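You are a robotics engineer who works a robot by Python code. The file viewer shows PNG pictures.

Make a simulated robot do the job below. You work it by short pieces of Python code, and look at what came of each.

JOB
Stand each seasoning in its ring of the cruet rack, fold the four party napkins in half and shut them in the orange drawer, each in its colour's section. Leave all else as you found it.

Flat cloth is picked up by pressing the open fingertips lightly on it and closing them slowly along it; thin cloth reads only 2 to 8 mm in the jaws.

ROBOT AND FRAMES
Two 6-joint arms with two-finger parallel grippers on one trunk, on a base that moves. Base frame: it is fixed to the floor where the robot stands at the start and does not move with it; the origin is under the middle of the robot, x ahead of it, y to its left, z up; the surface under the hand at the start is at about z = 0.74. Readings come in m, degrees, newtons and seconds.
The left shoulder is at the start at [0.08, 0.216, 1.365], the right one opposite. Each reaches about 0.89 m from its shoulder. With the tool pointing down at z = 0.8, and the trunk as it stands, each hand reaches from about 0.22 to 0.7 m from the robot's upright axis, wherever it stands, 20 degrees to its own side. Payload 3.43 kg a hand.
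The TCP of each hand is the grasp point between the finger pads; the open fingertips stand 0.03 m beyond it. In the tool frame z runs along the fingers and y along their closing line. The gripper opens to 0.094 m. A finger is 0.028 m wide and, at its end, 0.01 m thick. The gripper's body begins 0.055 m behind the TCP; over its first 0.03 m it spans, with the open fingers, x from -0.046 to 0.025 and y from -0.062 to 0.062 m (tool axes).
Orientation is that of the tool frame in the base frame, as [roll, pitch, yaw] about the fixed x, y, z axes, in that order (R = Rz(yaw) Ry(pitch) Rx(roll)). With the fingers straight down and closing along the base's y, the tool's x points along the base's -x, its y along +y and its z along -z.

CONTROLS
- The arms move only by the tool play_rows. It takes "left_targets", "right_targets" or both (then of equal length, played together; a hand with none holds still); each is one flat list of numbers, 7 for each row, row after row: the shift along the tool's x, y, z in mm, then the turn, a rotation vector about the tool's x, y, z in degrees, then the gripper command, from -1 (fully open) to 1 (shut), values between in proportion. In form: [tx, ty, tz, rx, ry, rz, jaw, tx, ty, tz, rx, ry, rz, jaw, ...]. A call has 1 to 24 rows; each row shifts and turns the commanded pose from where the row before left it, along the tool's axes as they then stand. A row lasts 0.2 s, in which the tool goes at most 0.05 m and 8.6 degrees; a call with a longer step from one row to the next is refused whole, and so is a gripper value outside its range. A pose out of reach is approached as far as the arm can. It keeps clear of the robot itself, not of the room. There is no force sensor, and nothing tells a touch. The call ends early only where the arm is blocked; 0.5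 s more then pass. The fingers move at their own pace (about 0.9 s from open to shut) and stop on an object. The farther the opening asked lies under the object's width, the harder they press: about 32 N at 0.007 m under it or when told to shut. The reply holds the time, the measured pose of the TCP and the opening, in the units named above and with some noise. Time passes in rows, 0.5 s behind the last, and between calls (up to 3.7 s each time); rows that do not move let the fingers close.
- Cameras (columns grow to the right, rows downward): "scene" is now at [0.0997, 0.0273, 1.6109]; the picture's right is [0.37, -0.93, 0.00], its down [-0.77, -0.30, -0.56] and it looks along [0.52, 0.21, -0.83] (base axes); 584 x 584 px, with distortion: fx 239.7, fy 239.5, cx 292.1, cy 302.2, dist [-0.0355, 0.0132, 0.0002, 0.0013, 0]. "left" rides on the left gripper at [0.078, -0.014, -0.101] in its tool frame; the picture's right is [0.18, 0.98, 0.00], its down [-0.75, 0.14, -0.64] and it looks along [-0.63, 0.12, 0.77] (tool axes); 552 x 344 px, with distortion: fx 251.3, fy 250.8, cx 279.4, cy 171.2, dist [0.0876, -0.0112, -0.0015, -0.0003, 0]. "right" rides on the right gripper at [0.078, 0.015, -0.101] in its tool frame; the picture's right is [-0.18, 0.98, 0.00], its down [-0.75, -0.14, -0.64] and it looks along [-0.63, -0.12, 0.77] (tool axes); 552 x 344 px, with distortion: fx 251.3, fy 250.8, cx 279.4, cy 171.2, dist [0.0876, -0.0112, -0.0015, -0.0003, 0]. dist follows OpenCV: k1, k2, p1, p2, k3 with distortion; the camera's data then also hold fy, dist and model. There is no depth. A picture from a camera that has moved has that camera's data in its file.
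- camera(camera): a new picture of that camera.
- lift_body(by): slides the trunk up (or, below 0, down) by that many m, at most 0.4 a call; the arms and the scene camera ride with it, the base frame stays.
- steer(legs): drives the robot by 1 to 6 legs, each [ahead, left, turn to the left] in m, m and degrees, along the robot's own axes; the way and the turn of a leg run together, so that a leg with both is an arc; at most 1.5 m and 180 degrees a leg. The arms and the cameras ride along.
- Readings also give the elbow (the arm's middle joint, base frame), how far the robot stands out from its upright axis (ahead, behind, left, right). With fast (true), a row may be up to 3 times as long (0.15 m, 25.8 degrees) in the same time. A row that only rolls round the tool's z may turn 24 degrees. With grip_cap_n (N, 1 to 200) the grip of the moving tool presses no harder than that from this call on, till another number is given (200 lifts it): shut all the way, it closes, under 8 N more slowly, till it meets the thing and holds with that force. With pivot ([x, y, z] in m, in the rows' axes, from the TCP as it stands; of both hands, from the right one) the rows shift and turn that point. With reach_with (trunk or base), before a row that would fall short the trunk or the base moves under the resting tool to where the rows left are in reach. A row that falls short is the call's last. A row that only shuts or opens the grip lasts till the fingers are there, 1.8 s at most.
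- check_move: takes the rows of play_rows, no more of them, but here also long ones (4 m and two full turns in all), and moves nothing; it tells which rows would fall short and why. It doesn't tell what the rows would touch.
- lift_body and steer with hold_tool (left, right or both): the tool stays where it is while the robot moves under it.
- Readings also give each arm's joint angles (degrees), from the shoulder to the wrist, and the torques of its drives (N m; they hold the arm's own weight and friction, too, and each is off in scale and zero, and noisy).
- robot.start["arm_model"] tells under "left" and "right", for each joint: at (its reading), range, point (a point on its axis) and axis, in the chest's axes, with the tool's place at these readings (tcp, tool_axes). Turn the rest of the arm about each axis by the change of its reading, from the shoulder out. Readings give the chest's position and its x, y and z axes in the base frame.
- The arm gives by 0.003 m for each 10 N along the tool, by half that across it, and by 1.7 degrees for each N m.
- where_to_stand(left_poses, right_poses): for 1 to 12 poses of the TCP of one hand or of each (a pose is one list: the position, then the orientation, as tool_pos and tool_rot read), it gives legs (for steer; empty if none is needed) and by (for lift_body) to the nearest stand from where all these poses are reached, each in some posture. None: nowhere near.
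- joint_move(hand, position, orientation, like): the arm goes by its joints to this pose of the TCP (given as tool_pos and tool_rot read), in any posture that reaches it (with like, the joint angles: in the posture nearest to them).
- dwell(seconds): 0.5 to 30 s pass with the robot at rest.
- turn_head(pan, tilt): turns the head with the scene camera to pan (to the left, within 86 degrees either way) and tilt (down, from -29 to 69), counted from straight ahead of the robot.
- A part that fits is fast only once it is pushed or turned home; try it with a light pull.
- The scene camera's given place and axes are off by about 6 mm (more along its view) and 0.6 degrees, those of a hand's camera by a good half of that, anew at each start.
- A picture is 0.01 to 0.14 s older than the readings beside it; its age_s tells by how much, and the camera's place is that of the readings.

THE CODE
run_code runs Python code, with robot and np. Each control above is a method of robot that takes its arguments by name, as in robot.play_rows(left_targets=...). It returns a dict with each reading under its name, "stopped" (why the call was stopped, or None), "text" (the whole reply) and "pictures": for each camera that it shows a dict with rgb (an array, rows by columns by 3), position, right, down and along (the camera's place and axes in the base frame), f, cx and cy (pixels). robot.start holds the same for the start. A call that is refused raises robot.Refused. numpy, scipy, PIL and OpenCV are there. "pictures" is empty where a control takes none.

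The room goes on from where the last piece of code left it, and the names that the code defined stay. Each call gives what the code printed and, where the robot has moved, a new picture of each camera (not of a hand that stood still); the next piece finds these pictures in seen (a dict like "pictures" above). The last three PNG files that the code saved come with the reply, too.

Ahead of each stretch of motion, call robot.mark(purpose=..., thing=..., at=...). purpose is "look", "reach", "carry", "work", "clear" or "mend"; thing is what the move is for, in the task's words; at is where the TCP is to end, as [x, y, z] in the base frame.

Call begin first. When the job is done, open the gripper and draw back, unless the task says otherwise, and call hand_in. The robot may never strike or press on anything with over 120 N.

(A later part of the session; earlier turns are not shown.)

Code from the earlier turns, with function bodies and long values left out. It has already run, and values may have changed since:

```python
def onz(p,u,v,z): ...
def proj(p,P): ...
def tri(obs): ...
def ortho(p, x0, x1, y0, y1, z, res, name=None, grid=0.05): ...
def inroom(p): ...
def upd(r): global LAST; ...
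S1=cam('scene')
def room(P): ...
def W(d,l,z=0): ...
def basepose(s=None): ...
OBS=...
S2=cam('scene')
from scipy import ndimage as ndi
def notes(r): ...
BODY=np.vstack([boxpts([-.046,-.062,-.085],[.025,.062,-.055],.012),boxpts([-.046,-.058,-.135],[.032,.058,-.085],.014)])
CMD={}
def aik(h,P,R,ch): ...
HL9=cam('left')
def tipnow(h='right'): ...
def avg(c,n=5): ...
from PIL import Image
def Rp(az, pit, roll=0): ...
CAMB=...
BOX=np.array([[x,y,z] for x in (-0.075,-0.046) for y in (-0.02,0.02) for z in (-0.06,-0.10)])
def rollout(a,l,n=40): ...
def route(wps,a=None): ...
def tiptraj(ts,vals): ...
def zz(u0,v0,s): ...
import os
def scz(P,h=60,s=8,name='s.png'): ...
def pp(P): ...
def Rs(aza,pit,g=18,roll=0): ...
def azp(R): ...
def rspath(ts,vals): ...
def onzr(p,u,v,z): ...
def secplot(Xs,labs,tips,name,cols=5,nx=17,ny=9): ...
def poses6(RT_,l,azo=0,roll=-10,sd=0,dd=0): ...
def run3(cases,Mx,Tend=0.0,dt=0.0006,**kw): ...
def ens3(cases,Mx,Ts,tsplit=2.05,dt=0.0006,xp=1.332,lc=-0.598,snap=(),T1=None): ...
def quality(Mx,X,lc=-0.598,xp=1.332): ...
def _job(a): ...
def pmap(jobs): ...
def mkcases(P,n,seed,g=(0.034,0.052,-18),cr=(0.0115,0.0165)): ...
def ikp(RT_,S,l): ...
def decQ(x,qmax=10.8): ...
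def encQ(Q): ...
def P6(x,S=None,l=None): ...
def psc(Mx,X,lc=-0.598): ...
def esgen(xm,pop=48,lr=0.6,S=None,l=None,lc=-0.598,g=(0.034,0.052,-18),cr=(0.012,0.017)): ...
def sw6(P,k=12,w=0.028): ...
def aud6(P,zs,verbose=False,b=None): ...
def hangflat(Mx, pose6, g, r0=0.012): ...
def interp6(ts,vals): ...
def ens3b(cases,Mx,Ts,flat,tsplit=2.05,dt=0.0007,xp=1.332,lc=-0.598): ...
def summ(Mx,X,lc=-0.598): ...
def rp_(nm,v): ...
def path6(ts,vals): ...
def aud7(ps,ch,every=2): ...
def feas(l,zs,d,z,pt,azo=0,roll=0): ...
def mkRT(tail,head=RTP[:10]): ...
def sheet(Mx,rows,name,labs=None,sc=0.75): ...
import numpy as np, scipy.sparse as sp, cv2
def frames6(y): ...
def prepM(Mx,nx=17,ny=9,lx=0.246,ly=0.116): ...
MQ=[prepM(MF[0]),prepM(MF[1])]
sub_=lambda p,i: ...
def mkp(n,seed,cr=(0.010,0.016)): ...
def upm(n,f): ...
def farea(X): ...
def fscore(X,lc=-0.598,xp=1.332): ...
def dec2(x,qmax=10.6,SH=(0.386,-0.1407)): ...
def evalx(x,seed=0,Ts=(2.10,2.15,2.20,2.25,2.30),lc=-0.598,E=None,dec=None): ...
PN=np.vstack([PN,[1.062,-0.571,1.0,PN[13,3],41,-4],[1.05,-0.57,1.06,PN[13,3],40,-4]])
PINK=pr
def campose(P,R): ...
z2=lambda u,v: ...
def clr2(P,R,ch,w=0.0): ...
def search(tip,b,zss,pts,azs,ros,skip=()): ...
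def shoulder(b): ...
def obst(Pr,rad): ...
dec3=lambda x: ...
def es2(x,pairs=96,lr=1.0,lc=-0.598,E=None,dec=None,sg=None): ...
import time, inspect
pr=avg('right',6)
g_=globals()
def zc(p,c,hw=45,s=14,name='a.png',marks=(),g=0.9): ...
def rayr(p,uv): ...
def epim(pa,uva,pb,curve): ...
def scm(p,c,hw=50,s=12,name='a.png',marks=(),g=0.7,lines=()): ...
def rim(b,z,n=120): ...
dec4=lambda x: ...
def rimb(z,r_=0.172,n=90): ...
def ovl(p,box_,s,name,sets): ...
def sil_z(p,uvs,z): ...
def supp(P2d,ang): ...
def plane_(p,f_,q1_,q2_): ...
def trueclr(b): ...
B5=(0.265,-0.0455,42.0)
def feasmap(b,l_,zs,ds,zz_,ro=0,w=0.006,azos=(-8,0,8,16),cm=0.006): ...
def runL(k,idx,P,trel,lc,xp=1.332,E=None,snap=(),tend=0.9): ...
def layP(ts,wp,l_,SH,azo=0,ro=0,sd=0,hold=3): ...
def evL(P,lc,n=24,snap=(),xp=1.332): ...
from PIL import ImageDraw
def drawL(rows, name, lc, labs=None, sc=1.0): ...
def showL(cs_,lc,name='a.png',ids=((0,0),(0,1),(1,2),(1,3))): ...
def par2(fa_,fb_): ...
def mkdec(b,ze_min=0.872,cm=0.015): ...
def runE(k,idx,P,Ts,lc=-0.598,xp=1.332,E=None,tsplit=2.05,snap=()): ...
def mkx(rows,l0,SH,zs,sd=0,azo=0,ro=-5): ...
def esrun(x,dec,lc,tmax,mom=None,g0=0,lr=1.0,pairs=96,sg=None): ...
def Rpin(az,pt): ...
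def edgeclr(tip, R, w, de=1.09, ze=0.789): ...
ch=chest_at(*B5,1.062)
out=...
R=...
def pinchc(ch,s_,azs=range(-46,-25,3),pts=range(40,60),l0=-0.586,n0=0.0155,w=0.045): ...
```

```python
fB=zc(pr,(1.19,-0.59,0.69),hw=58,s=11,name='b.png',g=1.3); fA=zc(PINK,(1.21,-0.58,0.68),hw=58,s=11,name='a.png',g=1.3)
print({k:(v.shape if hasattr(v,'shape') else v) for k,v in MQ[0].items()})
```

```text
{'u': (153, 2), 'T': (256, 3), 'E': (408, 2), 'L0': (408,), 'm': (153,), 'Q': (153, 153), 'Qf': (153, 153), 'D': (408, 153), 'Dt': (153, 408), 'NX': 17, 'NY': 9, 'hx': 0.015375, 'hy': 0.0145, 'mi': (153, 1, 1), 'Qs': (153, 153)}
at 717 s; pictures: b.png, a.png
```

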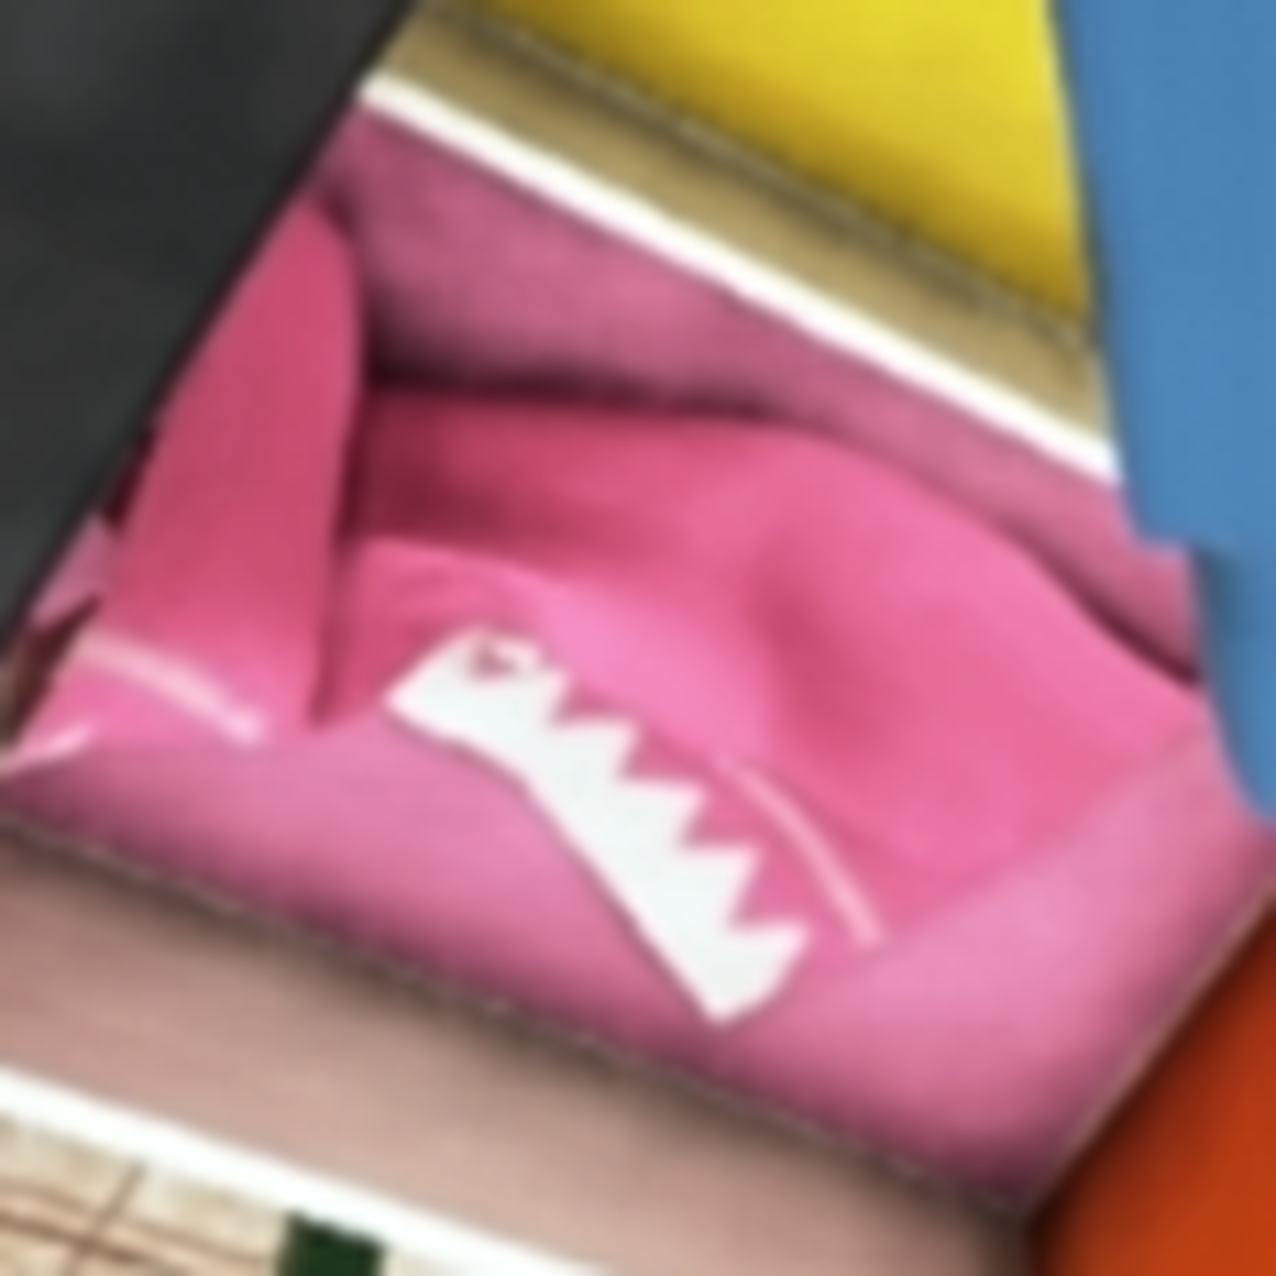

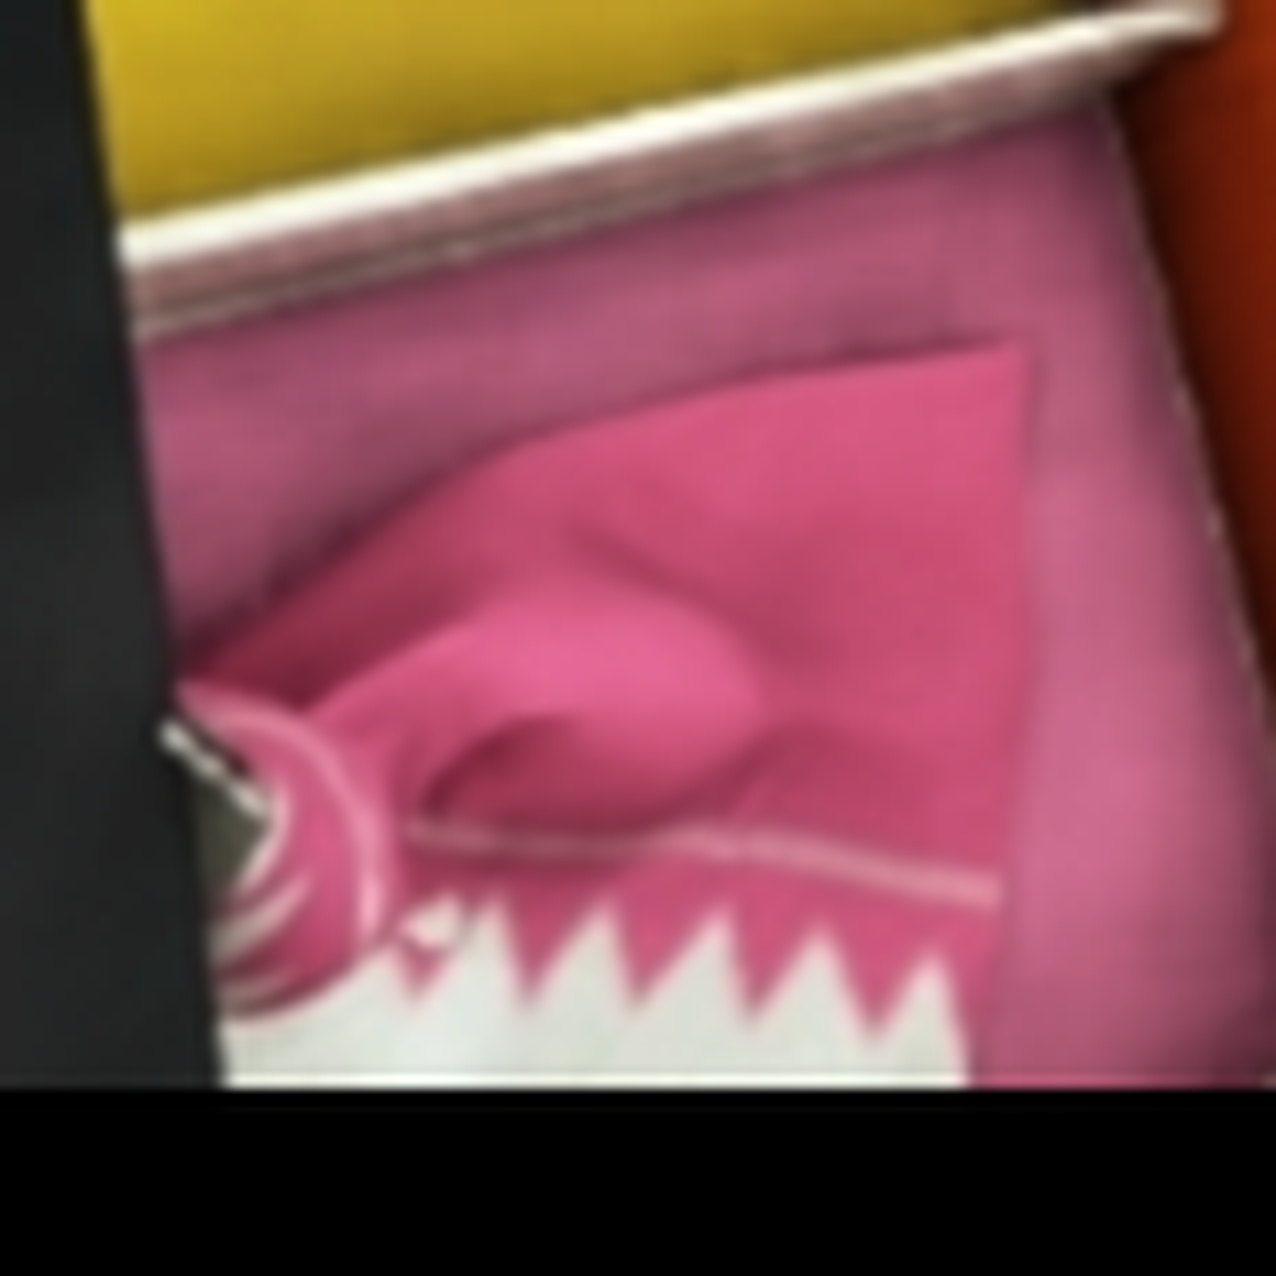

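```python
legs=route([B5]); print(legs)
T_=rollout(basepose(),np.array(legs[0])); print([trueclr(b) for b in T_[::max(1,len(T_)//5)]])
robot.mark(purpose='mend',thing='pink napkin',at=[float(v) for v in W(1.118,-0.589,0.79)])
r=robot.steer(legs=legs); CMD.clear(); upd(r); print(r['stopped'],notes(r)); print(basepose(),trueclr(basepose()),r['chest position'],tipnow('right'))
```

```text
{'legN': 0.029, 'legN2': 0.058, 'red': 0.002, 'legN3': 0.002, 'red2': 0.01, 'red3': 0.048} nut centre 0.808
[[0.04040379313249671, -0.06475089521389348, 3.799999999999997]]
[{'black': 0.0569, 'red': 0.0398, 'red2': 0.0498}, {'black': 0.0475, 'red': 0.0344, 'red2': 0.0424}, {'black': 0.0382, 'red': 0.0287, 'red2': 0.0361}, {'black': 0.029, 'red': 0.0227, 'red2': 0.0307}, {'black': 0.0199, 'red': 0.0166, 'red2': 0.0251}, {'black': 0.011, 'red': 0.0102, 'red2': 0.0193}]
stopped in leg 1: the robot was blocked (the scanner: something stands in the base's way); the commanded pose is now the measured one ["stopped in leg 1: the robot was blocked (the scanner: something stands in the base's way); the commanded pose is now the measured one"]
[ 2.002e-01 -2.510e-02  3.870e+01] {'black': 0.0518, 'red': 0.0368, 'red2': 0.0456} [0.1835, 0.084, 1.0615] [ 1.1518 -0.3743  0.998 ]
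at 720 s; pictures: scene, right, left
```

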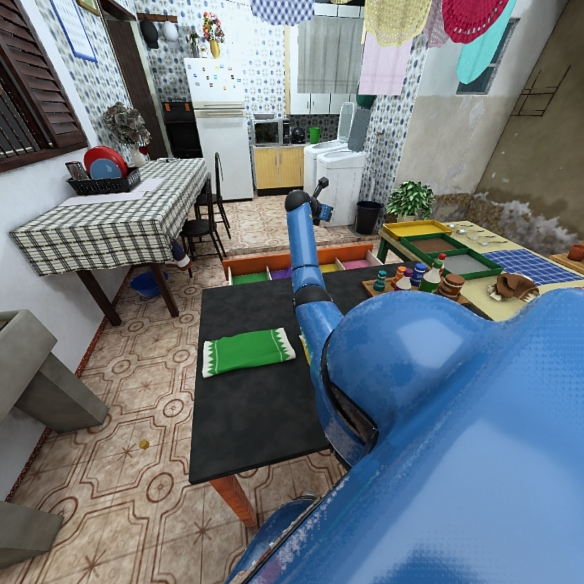

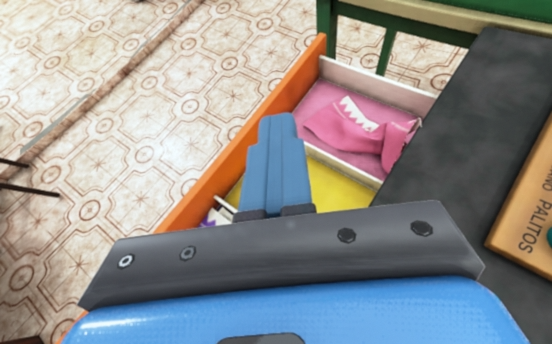

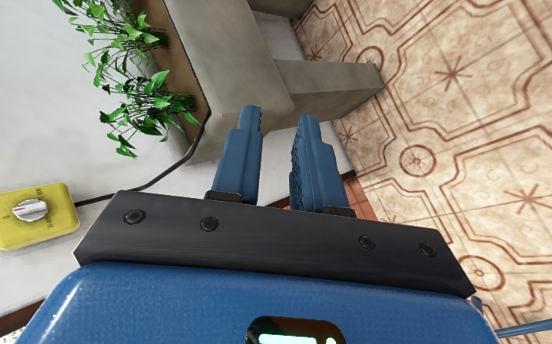

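```python
print(r['text'][:1800]); b_=basepose()
print({k:round(float(np.hypot(*(np.array(o)-b_[:2]))),3) for k,o in OBS.items() if np.hypot(*(np.array(o)-b_[:2]))<0.5})
sc2=avg('scene',4)
mk=[(d_,l_,z_,c_) for (d_,l_,c_) in ((0.492,0.082,'cyan'),(0.492,0.122,'yellow')) for z_ in np.arange(0,0.75,0.1)]
fC=scm(sc2,(0.47,0.0,0.3),hw=80,s=8,name='c.png',marks=mk+rim(basepose(),0.1))
ortho(inroom(S1),0.2,0.9,-0.5,0.3,0.0,0.0007,'a.png',0.1)
ortho(inroom(S2),0.2,0.9,-0.5,0.3,0.0,0.0007,'b.png',0.1)
```

```text
t: 719.6
left_tool_pos: [0.0398, 0.7015, 0.8469]
left_tool_rot: [-129.6, -4.9, -26.8]
left_gripper_width: 0.0219
left_joint angles: [29.0, 16.7, 0.0, 132.0, 30.3, -103.4, 76.4]
left_joint torques: [-0.19, 13.15, -0.48, 5.04, 0.36, 0.92, -0.05]
left_elbow: [-0.0134, 0.3756, 0.7258]
right_tool_pos: [1.1539, 0.283, 1.0109]
right_tool_rot: [-179.8, -64.5, -18.6]
right_gripper_width: 0.0
right_joint angles: [45.3, 64.6, 0.0, 62.0, -39.8, -74.0, -145.3]
right_joint torques: [-0.4, 26.44, -0.55, 6.26, -0.58, 1.06, -0.01]
right_elbow: [0.7254, 0.2282, 0.9419]
trunk travel left (down, up): [-0.394, 0.446]
robot x, y, heading: [0.1844, 0.0819, 69.8]
stands out: [0.572, 0.405, 0.429, 0.875]
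chest position: [0.1835, 0.084, 1.0615]
chest axes: [[0.3462, 0.9382, -0.0002], [-0.9382, 0.3462, 0.0001], [0.0001, 0.0002, 1.0]]
head pan, tilt: [-51.9, 40.0]
stopped in leg 1: the robot was blocked (the scanner: something stands in the base's way); the commanded pose is now the measured one
{'legN': 0.327, 'legN2': 0.363, 'red': 0.309, 'legN3': 0.311, 'red2': 0.332, 'red3': 0.349}
at 720 s; pictures: c.png, a.png, b.png
```

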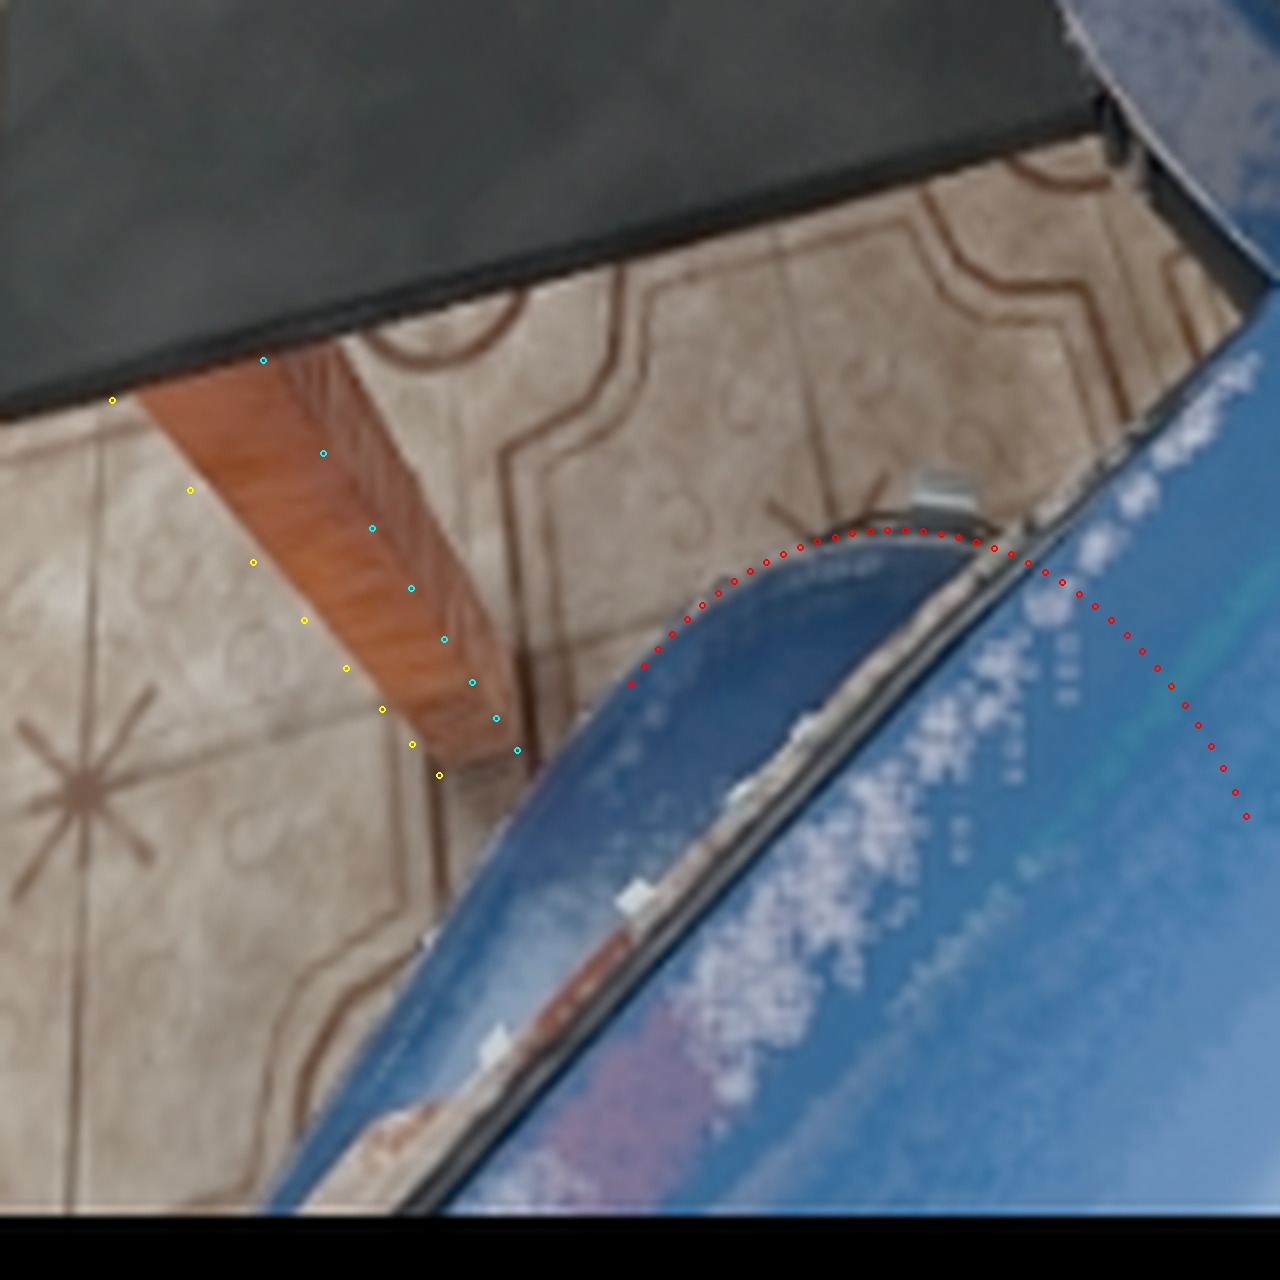

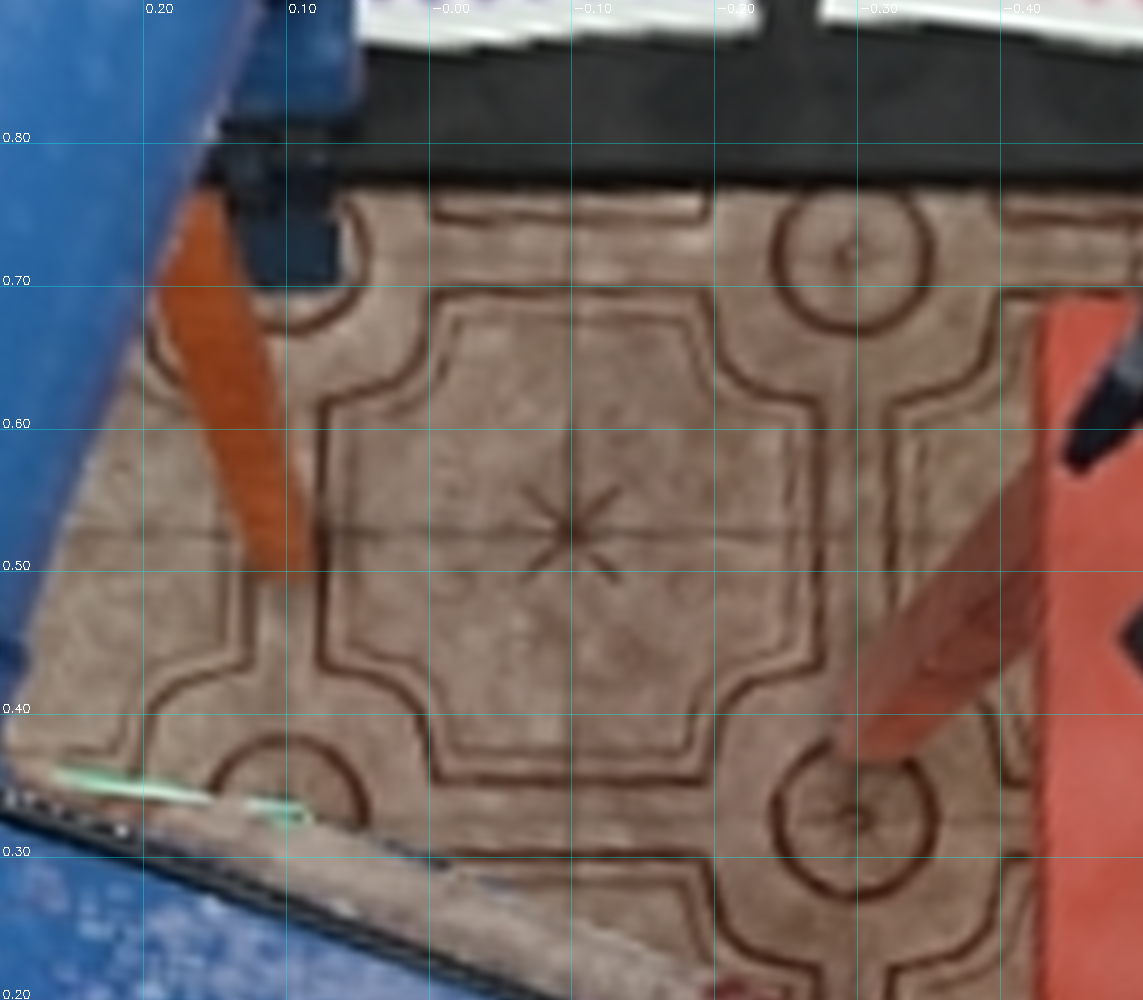

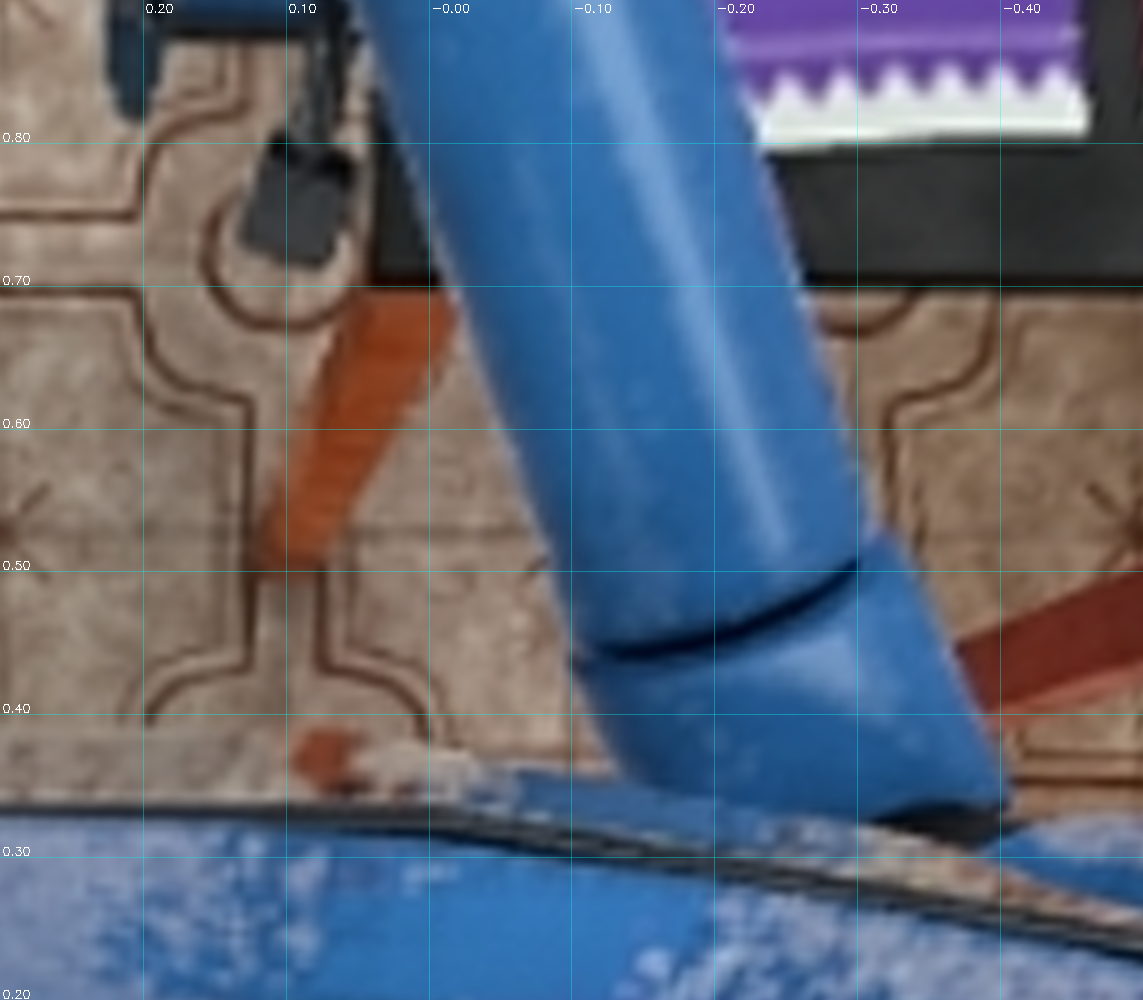

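```python
tiles=[]
for k,v in list(g_.items()):
    if isinstance(v,dict) and 'rgb' in v and 'position' in v and 'dist' in v:
        try:
            P=W(0.845,0.517,0.008); dd=P-np.array(v['position'])
            if dd@np.array(v['along'])/np.linalg.norm(dd)<0.45: continue
            u=np.array(proj(v,P)).ravel(); h_,w_=np.asarray(v['rgb']).shape[:2]
            if 0<u[0]<w_ and 0<u[1]<h_:
                im=Image.fromarray(np.asarray(v['rgb'])).crop((int(u[0])-14,int(u[1])-14,int(u[0])+14,int(u[1])+14)).resize((336,336),Image.BICUBIC); ImageDraw.Draw(im).text((4,4),'%s %.2f'%(k,np.linalg.norm(dd)),fill='blue'); tiles.append(im)
        except Exception as e: pass
print(len(tiles)); sh_=Image.new('RGB',(336*4,336*((len(tiles)+3)//4)))
for i_,im in enumerate(tiles): sh_.paste(im,((i_%4)*336,(i_//4)*336))
sh_.save('a.png')
print([(k,repr(g_[k])[:200]) for k in ('probe','pc','zd','here')])
```

```text
28
[('probe', '<function probe at 0x7fce9c5242c0>'), ('pc', '(0.0, 0, -0.6)'), ('zd', '(-0.5, -0.5, -0.7)'), ('here', '<function here at 0x7fce9c5196c0>')]
at 720 s; pictures: none, as the robot has not moved
```

View /tmp/a.png

```text
The path /tmp/a.png does not exist. Please provide a valid path.
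```

```python
print(os.getcwd(),sh_.size); sh2=Image.new('RGB',(200*7,200*4))
for i_,im in enumerate(tiles): sh2.paste(im.resize((200,200),Image.BICUBIC),((i_%7)*200,(i_//7)*200))
sh2.save('b.png')
```

```text
/workdir/runs/start0 (1344, 2352)
at 720 s; pictures: b.png
```

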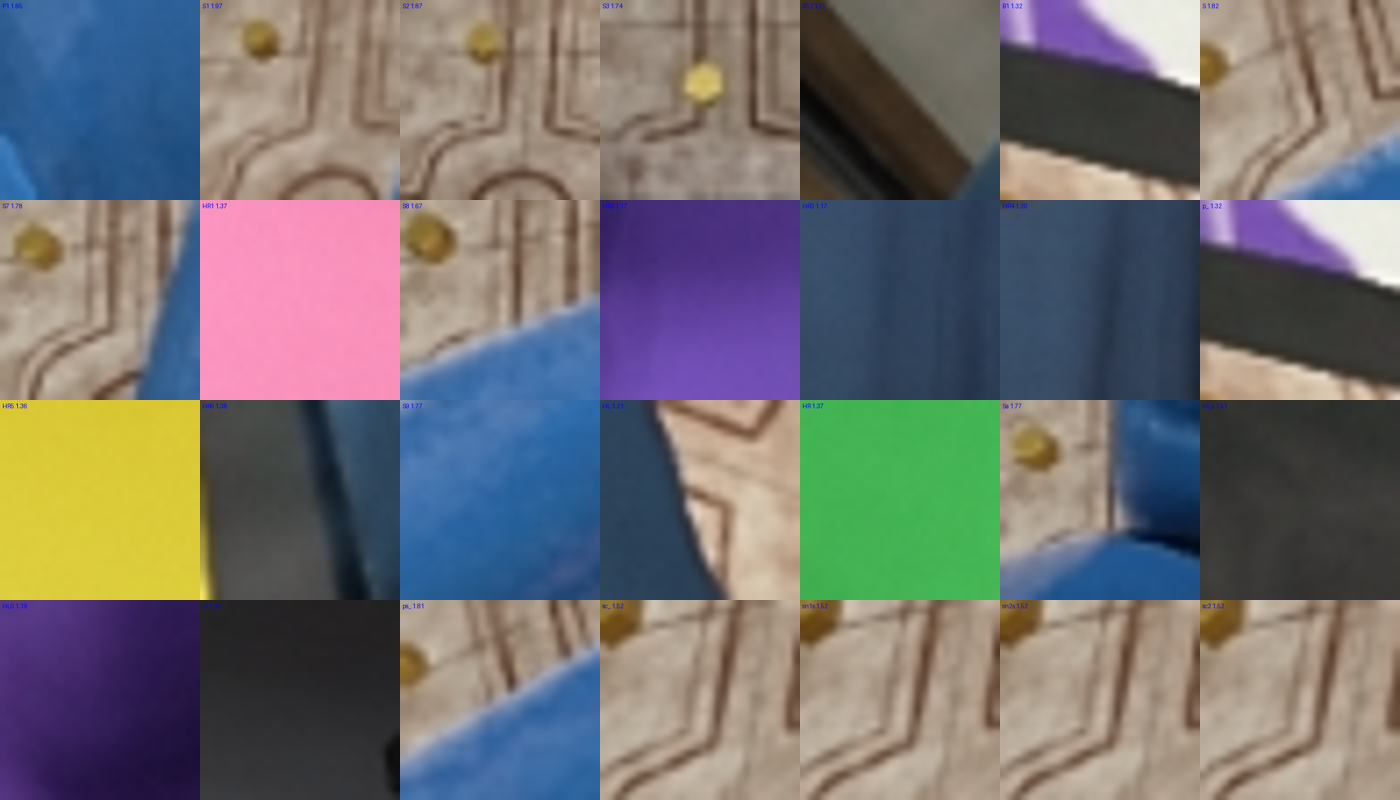

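```python
def blob(v,guess,hw=22):
    u=np.array(proj(v,W(*guess))).ravel(); x0,y0=int(u[0])-hw,int(u[1])-hw; a=np.asarray(v['rgb'],float)[max(y0,0):y0+2*hw,max(x0,0):x0+2*hw]; x0,y0=max(x0,0),max(y0,0)
    s=(a[...,1]-a[...,2])/(a[...,0]+1); m=s>0.30; lb,n=ndi.label(m); k=1+np.argmax(np.bincount(lb.ravel())[1:]); yy,xx=np.where(lb==k); return x0+xx.mean(),y0+yy.mean(),len(xx)
ob_=[]
for k in ('S1','S2','S3','S7','S8','Sa','sc_','sc2'):
    u=blob(g_[k],(0.845,0.517,0.08),12); print(k,np.round(u,1)); ob_.append((g_[k],u[0],u[1]))
X,e=tri(ob_); print(room(X),e)
nutc=room(X)
fC=scm(sc2,nutc,hw=25,s=20,name='a.png',marks=[(nutc[0],nutc[1],z_) for z_ in (0,0.05)],g=0.9)
u=np.array(proj(HL9,X)).ravel(); print(u)
Image.fromarray(HL9['rgb']).crop((int(u[0])-50,max(int(u[1])-30,0),int(u[0])+50,int(u[1])+70)).resize((1000,1000),Image.BICUBIC).save('b.png')
```

```text
S1 [202.9 350.1  18. ]
S2 [253.3 332.9  16. ]
S3 [286.1 397.5  19. ]
S7 [185.7 350.   24. ]
S8 [177.5 342.8  32. ]
Sa [183.6 350.3  25. ]
sc_ [143.2 442.9  65. ]
sc2 [143.8 444.   63. ]
[0.8442 0.5149 0.1853] [array([0.1, 0. ]), array([ 0.1, -0.3]), array([ 0. , -0.1]), array([0.1, 0. ]), array([0.1, 0.1]), array([-0.1,  0. ]), array([-0.1,  0.2]), array([-0.3,  0.1])]
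[93.54614843  2.74236734]
at 720 s; pictures: a.png, b.png
```

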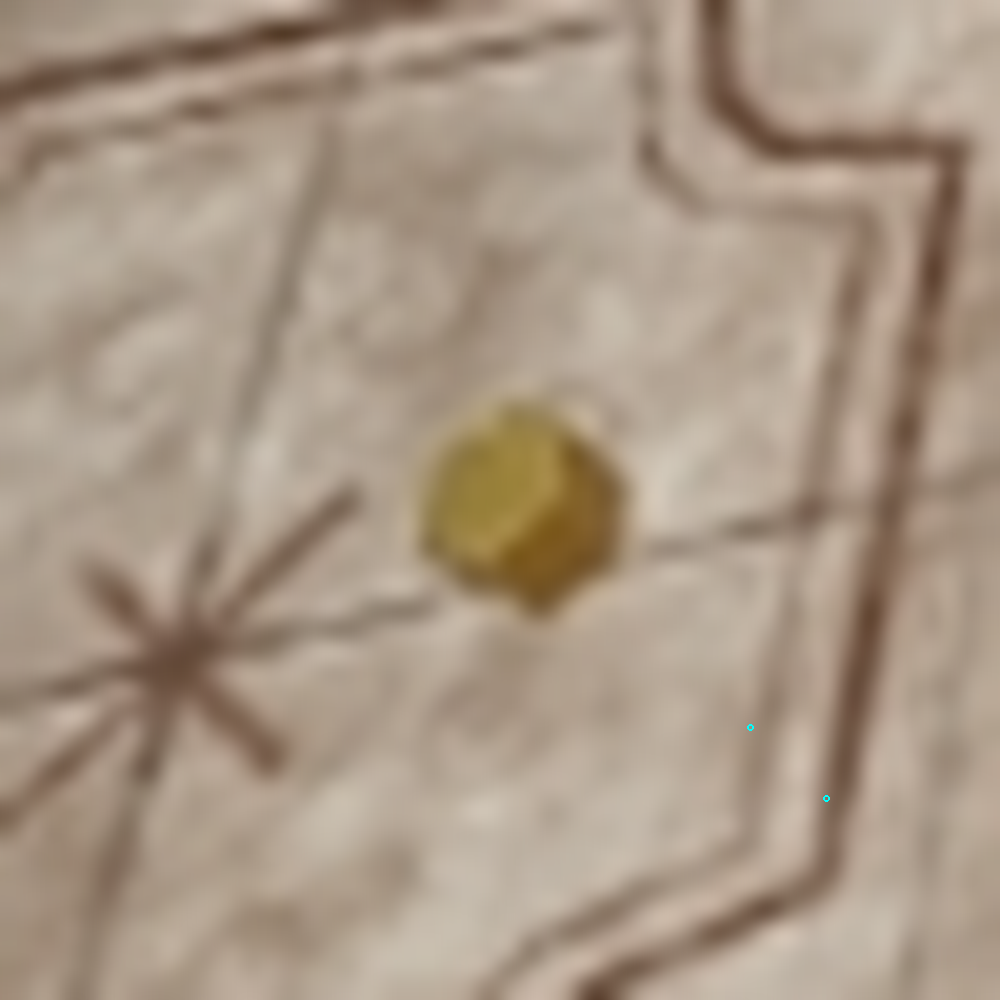

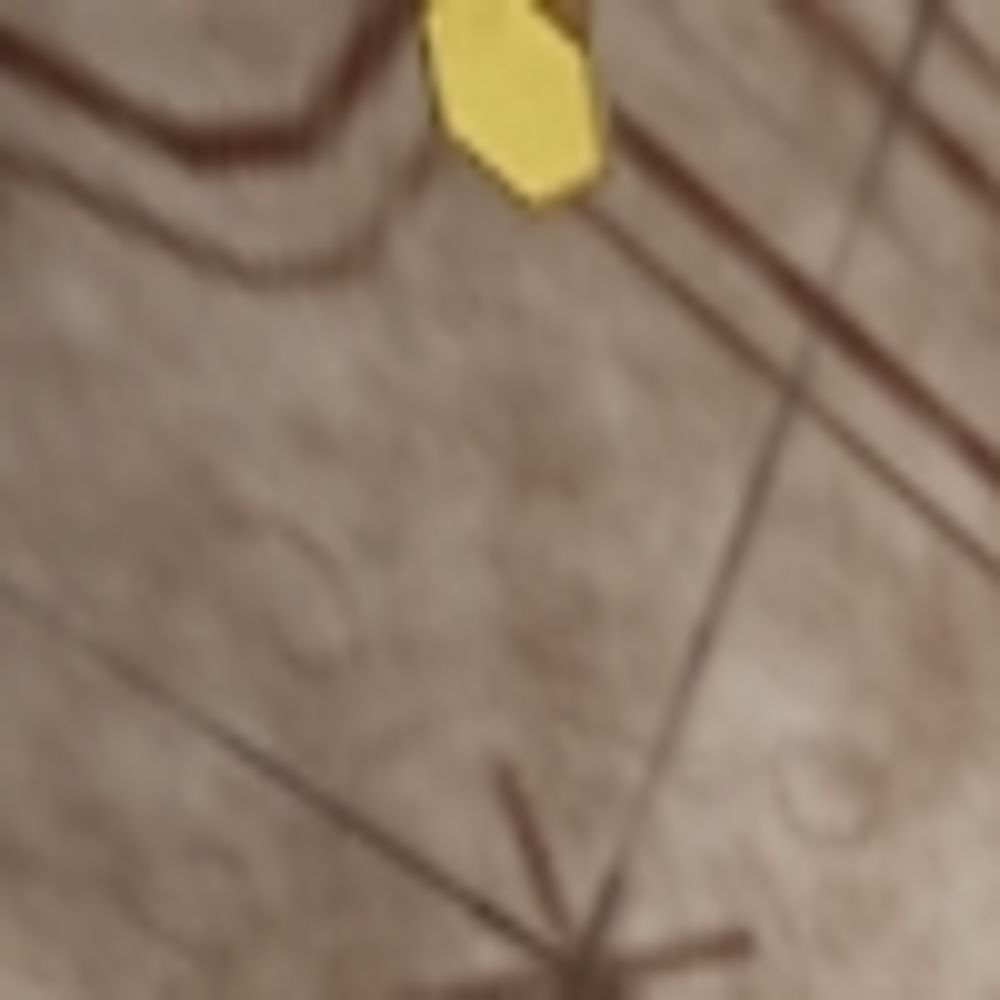

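```python
Bp=tuple(basepose()); SHp=shoulder(Bp); print(Bp,SHp)
print(np.round(np.diag(MQ[0]['Qs']).reshape(17,9)[8]/1e3,2),np.round(MQ[0]['m'].reshape(17,9)[8]*1e4,2))
def onzr_(p,uv,z): return room(onz(p,*uv,z))
for q in [(370,392),(560,400),(760,420),(900,465),(1030,560),(1190,680)]: print('fold edge',np.round(onzr_(pr,fB(*q),0.678),3))
for q in [(720,1020),(620,900),(520,780),(390,700)]: print('open edge',np.round(onzr_(pr,fB(*q),0.676),3))
def late(k):
    n=100; Ts=np.tile([2.27,2.30,2.33,2.37,2.42],(n,1)); X,hit,c=runE(k,np.arange(n),np.tile(PN[:14],(n,1,1)),Ts); return X
XL=par2(lambda:late(0),lambda:late(1))
LM=[((16,8),(1.286,-0.556,0.675),1),((16,0),(1.249,-0.668,0.675),1),((10,0),(1.168,-0.617,0.678),1),((0,8),(1.10,-0.546,0.68),1),((0,0),(1.097,-0.586,0.79),2),((0,2),(1.102,-0.574,0.77),1),((1,2),(1.113,-0.579,0.766),1),((2,2),(1.123,-0.587,0.757),1),((3,2),(1.131,-0.598,0.743),1),((11,8),(1.21,-0.545,0.678),1),((6,8),(1.14,-0.57,0.678),1),((2,8),(1.12,-0.556,0.68),0.7)]
li=np.array([a[0][0]*9+a[0][1] for a in LM]); lp=np.array([a[1] for a in LM]); lw=np.array([a[2] for a in LM])
BESTL=[]
for k in (0,1):
    e=np.sqrt((lw[:,None]*((np.nan_to_num(XL[k])[li]-lp[:,None])**2).sum(-1)).sum(0)/lw.sum()); o=np.argsort(e)[:16]; BESTL.append(o); print(np.round(e[o],3),o%5)
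drawL([[XL[k][:,i] for i in BESTL[k][j:j+6]] for k in (0,1) for j in (0,6)],'a.png',-0.598)
```

```text
(np.float64(0.2002), np.float64(-0.0251), np.float64(38.7)) [ 0.39734319 -0.14354447]
Traceback (most recent call last):
  File "code446", line 2, in <module>
    print(np.round(np.diag(MQ[0]['Qs']).reshape(17,9)[8]/1e3,2),np.round(MQ[0]['m'].reshape(17,9)[8]*1e4,2))
                   ~~~~~~~^^^^^^^^^^^^^
ValueError: Input must be 1- or 2-d.
at 720 s; pictures: none, as the robot has not moved
```

```python
print(np.round(MQ[0]['Qs'].diagonal().reshape(17,9)[8],2),np.round(MQ[0]['m'].reshape(17,9)[8]*1e4,2))
def onzr_(p,uv,z): return room(onz(p,*uv,z))
for q in [(370,392),(560,400),(760,420),(900,465),(1030,560),(1190,680)]: print('fold edge',np.round(onzr_(pr,fB(*q),0.678),3))
for q in [(720,1020),(620,900),(520,780),(390,700)]: print('open edge',np.round(onzr_(pr,fB(*q),0.676),3))
def late(k):
    n=100; Ts=np.tile([2.27,2.30,2.33,2.37,2.42],(n,1)); X,hit,c=runE(k,np.arange(n),np.tile(PN[:14],(n,1,1)),Ts); return X
XL=par2(lambda:late(0),lambda:late(1))
LM=[((16,8),(1.286,-0.556,0.675),1),((16,0),(1.249,-0.668,0.675),1),((10,0),(1.168,-0.617,0.678),1),((0,8),(1.10,-0.546,0.68),1),((0,0),(1.097,-0.586,0.79),2),((0,2),(1.102,-0.574,0.77),1),((1,2),(1.113,-0.579,0.766),1),((2,2),(1.123,-0.587,0.757),1),((3,2),(1.131,-0.598,0.743),1),((11,8),(1.21,-0.545,0.678),1),((6,8),(1.14,-0.57,0.678),1),((2,8),(1.12,-0.556,0.68),0.7)]
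li=np.array([a[0][0]*9+a[0][1] for a in LM]); lp=np.array([a[1] for a in LM]); lw=np.array([a[2] for a in LM])
BESTL=[]
for k in (0,1):
    e=np.sqrt((lw[:,None]*((np.nan_to_num(XL[k])[li]-lp[:,None])**2).sum(-1)).sum(0)/lw.sum()); o=np.argsort(e)[:16]; BESTL.append(o); print(np.round(e[o],3),o%5)
drawL([[XL[k][:,i] for i in BESTL[k][j:j+6]] for k in (0,1) for j in (0,6)],'a.png',-0.598)
```

```text
[2.1574925e+09 4.5369052e+09 4.7588255e+09 4.7588255e+09 4.7588255e+09
 4.7588255e+09 4.7588255e+09 4.5369052e+09 3.6103457e+09] [1.11 2.23 2.23 2.23 2.23 2.23 2.23 2.23 1.11]
fold edge [ 1.127 -0.573  0.678]
fold edge [ 1.155 -0.559  0.678]
fold edge [ 1.187 -0.546  0.678]
fold edge [ 1.214 -0.542  0.678]
fold edge [ 1.245 -0.547  0.678]
fold edge [ 1.287 -0.555  0.678]
open edge [ 1.25  -0.667  0.676]
open edge [ 1.218 -0.651  0.676]
open edge [ 1.189 -0.635  0.676]
open edge [ 1.16  -0.63   0.676]

| 
[0.071 0.073 0.074 0.074 0.074 0.074 0.075 0.075 0.076 0.076 0.076 0.076
 0.076 0.076 0.076 0.077] [1 1 2 2 1 2 0 1 2 0 2 1 1 2 3 1]
[0.071 0.073 0.073 0.073 0.073 0.073 0.074 0.074 0.074 0.074 0.074 0.075
 0.075 0.075 0.075 0.075] [1 2 1 2 2 1 1 3 1 2 1 0 2 1 1 1]
at 720 s; pictures: a.png
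```

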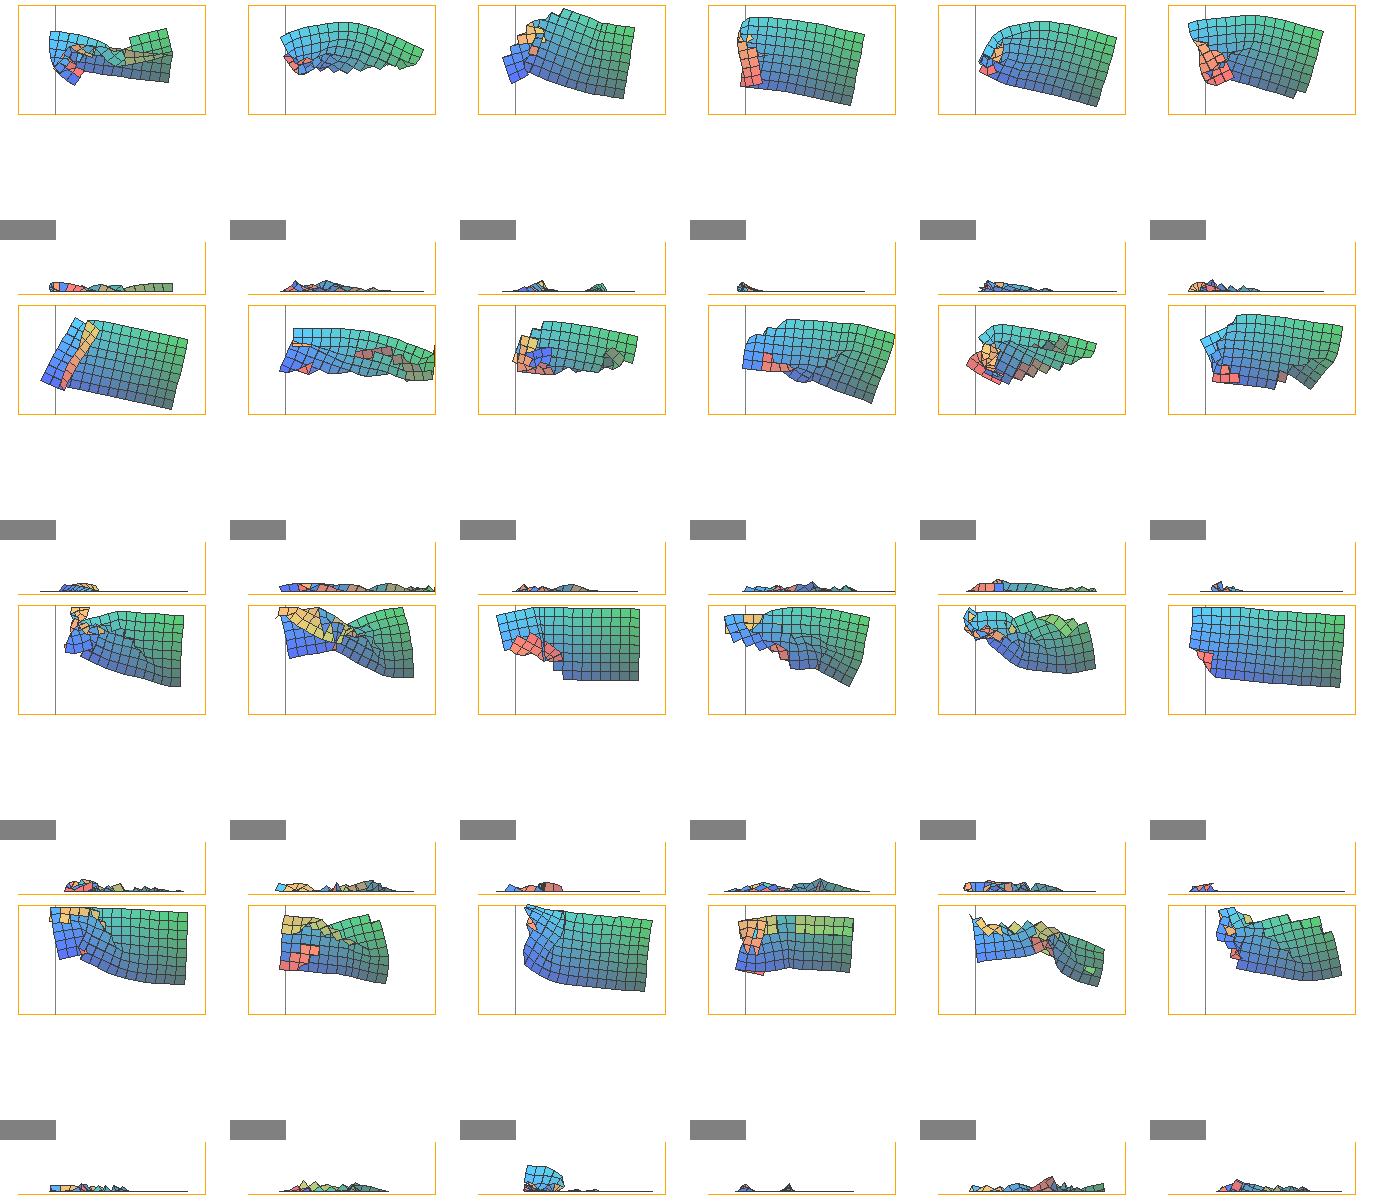

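```python
SRC5='''
import numpy as np
f4=np.float32
def sim5(M,diag,X,pr,T,pull=None,drw=None,fing=None,dt=0.001,k1=2.5,snap=(),lc=-0.598,xp=1.332,zu=0.762):
    NX,NY=17,9; N=153; Pn=X.shape[2]; X=X.astype(f4).copy(); V=np.zeros_like(X); c3=np.asarray(pr['c'],f4)**3; mu=np.asarray(pr['mu'],f4); mut=np.asarray(pr['mut'],f4); mi=M['mi']; Q=M['Qs']
    hx,hy=M['hx'],M['hy']; S=slice(None); lo,hi=slice(0,-1),slice(1,None)
    fam=[((lo,S),(hi,S),hx),((S,lo),(S,hi),hy),((lo,lo),(hi,hi),np.hypot(hx,hy)) if diag==0 else ((hi,lo),(lo,hi),np.hypot(hx,hy))]
    Lp=[None]*3; ks=f4(6e4); kd=f4(20./0.0012); u=M['u']; far=np.triu(np.linalg.norm(u[:,None]-u[None],axis=2)>0.025); snaps={}; dtf=f4(dt); o_prev=0.
    for it in range(int(T/dt)):
        t=it*dt; Xg=X.reshape(NX,NY,3,Pn)
        if it%25==0:
            Y=X.transpose(2,0,1); n2=(Y*Y).sum(2); D=n2[:,:,None]+n2[:,None]-2*Y@Y.transpose(0,2,1); pp,ia,ib=np.where((D<0.021**2)&far)
        Fx=-f4(k1)*V-(Q@(X+V*f4(0.002)).reshape(N,-1)).reshape(N,3,Pn)*c3*mi; Fx[:,2]-=f4(9.81)
        if len(pp):
            E=X[ia,:,pp]-X[ib,:,pp]; L=np.sqrt((E*E).sum(1))+1e-7; pe=np.maximum(0.0115-L,0); f=(2e4*pe/L)[:,None]*E-(pe>0)[:,None]*40*(V[ia,:,pp]-V[ib,:,pp])
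            for c in range(3): Fx[:,c]+=(np.bincount(ia*Pn+pp,f[:,c],N*Pn)-np.bincount(ib*Pn+pp,f[:,c],N*Pn)).reshape(N,Pn).astype(f4)
        if pull is not None:
            idx,tg,kk=pull(t); Fx[idx]+=(kk[:,None,None]*(tg[:,:,None]-X[idx])-np.sqrt(kk)[:,None,None]*V[idx]).astype(f4)
        F=np.zeros_like(Xg)
        for j,(sa_,sb_,L0) in enumerate(fam):
            E=Xg[sb_]-Xg[sa_]; L=np.sqrt(np.einsum('ijcp,ijcp->ijp',E,E)); f=ks*(L-f4(L0))
            if Lp[j] is not None: f+=kd*(L-Lp[j])
            Lp[j]=L; f/=L; E*=f[:,:,None]; F[sa_]+=E; F[sb_]-=E
        V+=(F.reshape(N,3,Pn)*mi+Fx)*dtf; Xn=X+V*dtf; o=drw(t) if drw else 0.; do=o-o_prev; o_prev=o
        def contact(pen,n,vel,m):
            rel=Xn-X-vel; tn=rel-(rel*n).sum(1,keepdims=True)*n; nt=np.sqrt((tn*tn).sum(1))+1e-9
            return Xn+pen[:,None]*n-tn*np.minimum(1,m*pen/nt)[:,None]
        vd=np.array([do,0,0],f4)[None,:,None]; ez=np.array([0,0,1],f4)[None,:,None]; ey=np.array([0,1,0],f4)[None,:,None]
        Xn=contact(np.maximum(0.675-Xn[:,2],0),ez,vd,mu)
        Xn=contact(np.maximum(lc-0.085-Xn[:,1],0)*(Xn[:,2]<0.735),ey,vd,mu); Xn=contact(np.maximum(Xn[:,1]-lc-0.085,0)*(Xn[:,2]<0.716),-ey,vd,mu)
        Xn[:,0]=np.maximum(Xn[:,0],pr.get('xb',1.0)+o)
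        a=Xn[:,0]-1.086; b=Xn[:,2]-np.clip(Xn[:,2],zu+0.004,0.785); a=np.maximum(a,0); L=np.hypot(a,b); pen=np.maximum(0.009-L,0)
        if pen.any():
            n=np.stack([a+1e-7,0*a,b],1); n/=np.sqrt((n*n).sum(1,keepdims=True)); Xn=contact(np.minimum(pen,0.001),n,0,mut)
        if fing is not None:
            A,u_,rad=fing(t); A0=fing(max(t-dt,0))[0]; r=Xn-A[None,:,None]; s=np.clip((r*u_[None,:,None]).sum(1),-0.08,0); r=r-s[:,None]*u_[None,:,None]; L=np.sqrt((r*r).sum(1)); pen=np.maximum(rad-L,0)
            if pen.any(): Xn=contact(np.minimum(pen,0.001),r/L[:,None],(A-A0)[None,:,None],1.0)
        Xn=Xn.astype(f4); V=(Xn-X)/dtf; X=Xn
        for ts in snap:
            if ts not in snaps and t>=ts: snaps[ts]=X.transpose(0,2,1)-np.array([o,0,0])
    return X,snaps
'''
n5={}; exec(SRC5,n5); sim5=n5['sim5']
LM=[((16,8),(1.287,-0.555,0.676)),((16,0),(1.250,-0.667,0.676)),((12,0),(1.191,-0.637,0.676)),((10,0),(1.160,-0.628,0.678)),((11,8),(1.212,-0.542,0.678)),((7,8),(1.152,-0.56,0.678)),((5,8),(1.122,-0.574,0.678)),((8,4),(1.155,-0.593,0.708)),
    ((0,8),(1.10,-0.546,0.68)),((0,0),(1.097,-0.586,0.79)),((0,2),(1.102,-0.574,0.768)),((1,2),(1.113,-0.579,0.764)),((2,2),(1.123,-0.587,0.755)),((3,2),(1.131,-0.598,0.742)),((3,0),(1.107,-0.612,0.755))]
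li=np.array([a[0][0]*9+a[0][1] for a in LM]); lp=np.array([a[1] for a in LM]); u_=MQ[0]['u']
X0_=np.c_[1.04+u_[:,0],-0.66+u_[:,1],0.676+0.003*np.sin(u_[:,1]/0.116*np.pi)]
def pull_(t):
    s=np.clip(t/0.8,0,1); s2=np.clip((t-0.5)/1.3,0,1); mid=X0_[li].copy(); mid[:8]=lp[:8]; mid[8:,0]+=0.0; mid[9:,2]+=0.03
    tg=X0_[li]+(mid-X0_[li])*s+(lp-mid)*s2; tg[9:,0]+=0.03*np.sin(np.pi*s2)*(s2>0.0); tg[9:,2]-=0.03*np.sin(np.pi*s2)
    return li,tg,np.full(len(li),2.0e4*min(1,max(3.2-t,0)/0.8)**2+1e-9)
pr5=dict(c=np.tile([0.013,0.015,0.017,0.019,0.021,0.023],2),mu=np.repeat([0.6,0.9],6),mut=np.repeat([0.4,0.8],6))
def init5(k): return sim5(MQ[k],k,np.tile(X0_[:,:,None],(1,1,12)),pr5,4.5,pull=pull_,k1=6,snap=(2.3,),dt=0.0008)
t0_=time.time(); I5=par2(lambda:init5(0),lambda:init5(1)); print(time.time()-t0_)
for k in (0,1): print(np.round(np.linalg.norm(I5[k][0][li]-lp[:,:,None],axis=1).mean(0),3),np.round(I5[k][0][0,2],3))
drawL([[I5[0][1][2.3][:,i] for i in range(6,12)],[I5[0][0][:,:,i] for i in range(6,12)],[I5[1][1][2.3][:,i] for i in range(6,12)],[I5[1][0][:,:,i] for i in range(6,12)]],'a.png',-0.598)
```

```text
| 
13.075235843658447
[0.057 0.058 0.06  0.065 0.064 0.061 0.06  0.059 0.059 0.058 0.061 0.062] [0.675 0.675 0.675 0.675 0.675 0.675 0.675 0.675 0.675 0.675 0.675 0.675]
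[0.047 0.053 0.063 0.064 0.063 0.063 0.046 0.049 0.054 0.062 0.064 0.064] [0.685 0.685 0.675 0.675 0.675 0.675 0.675 0.675 0.683 0.675 0.675 0.675]
at 720 s; pictures: a.png
```

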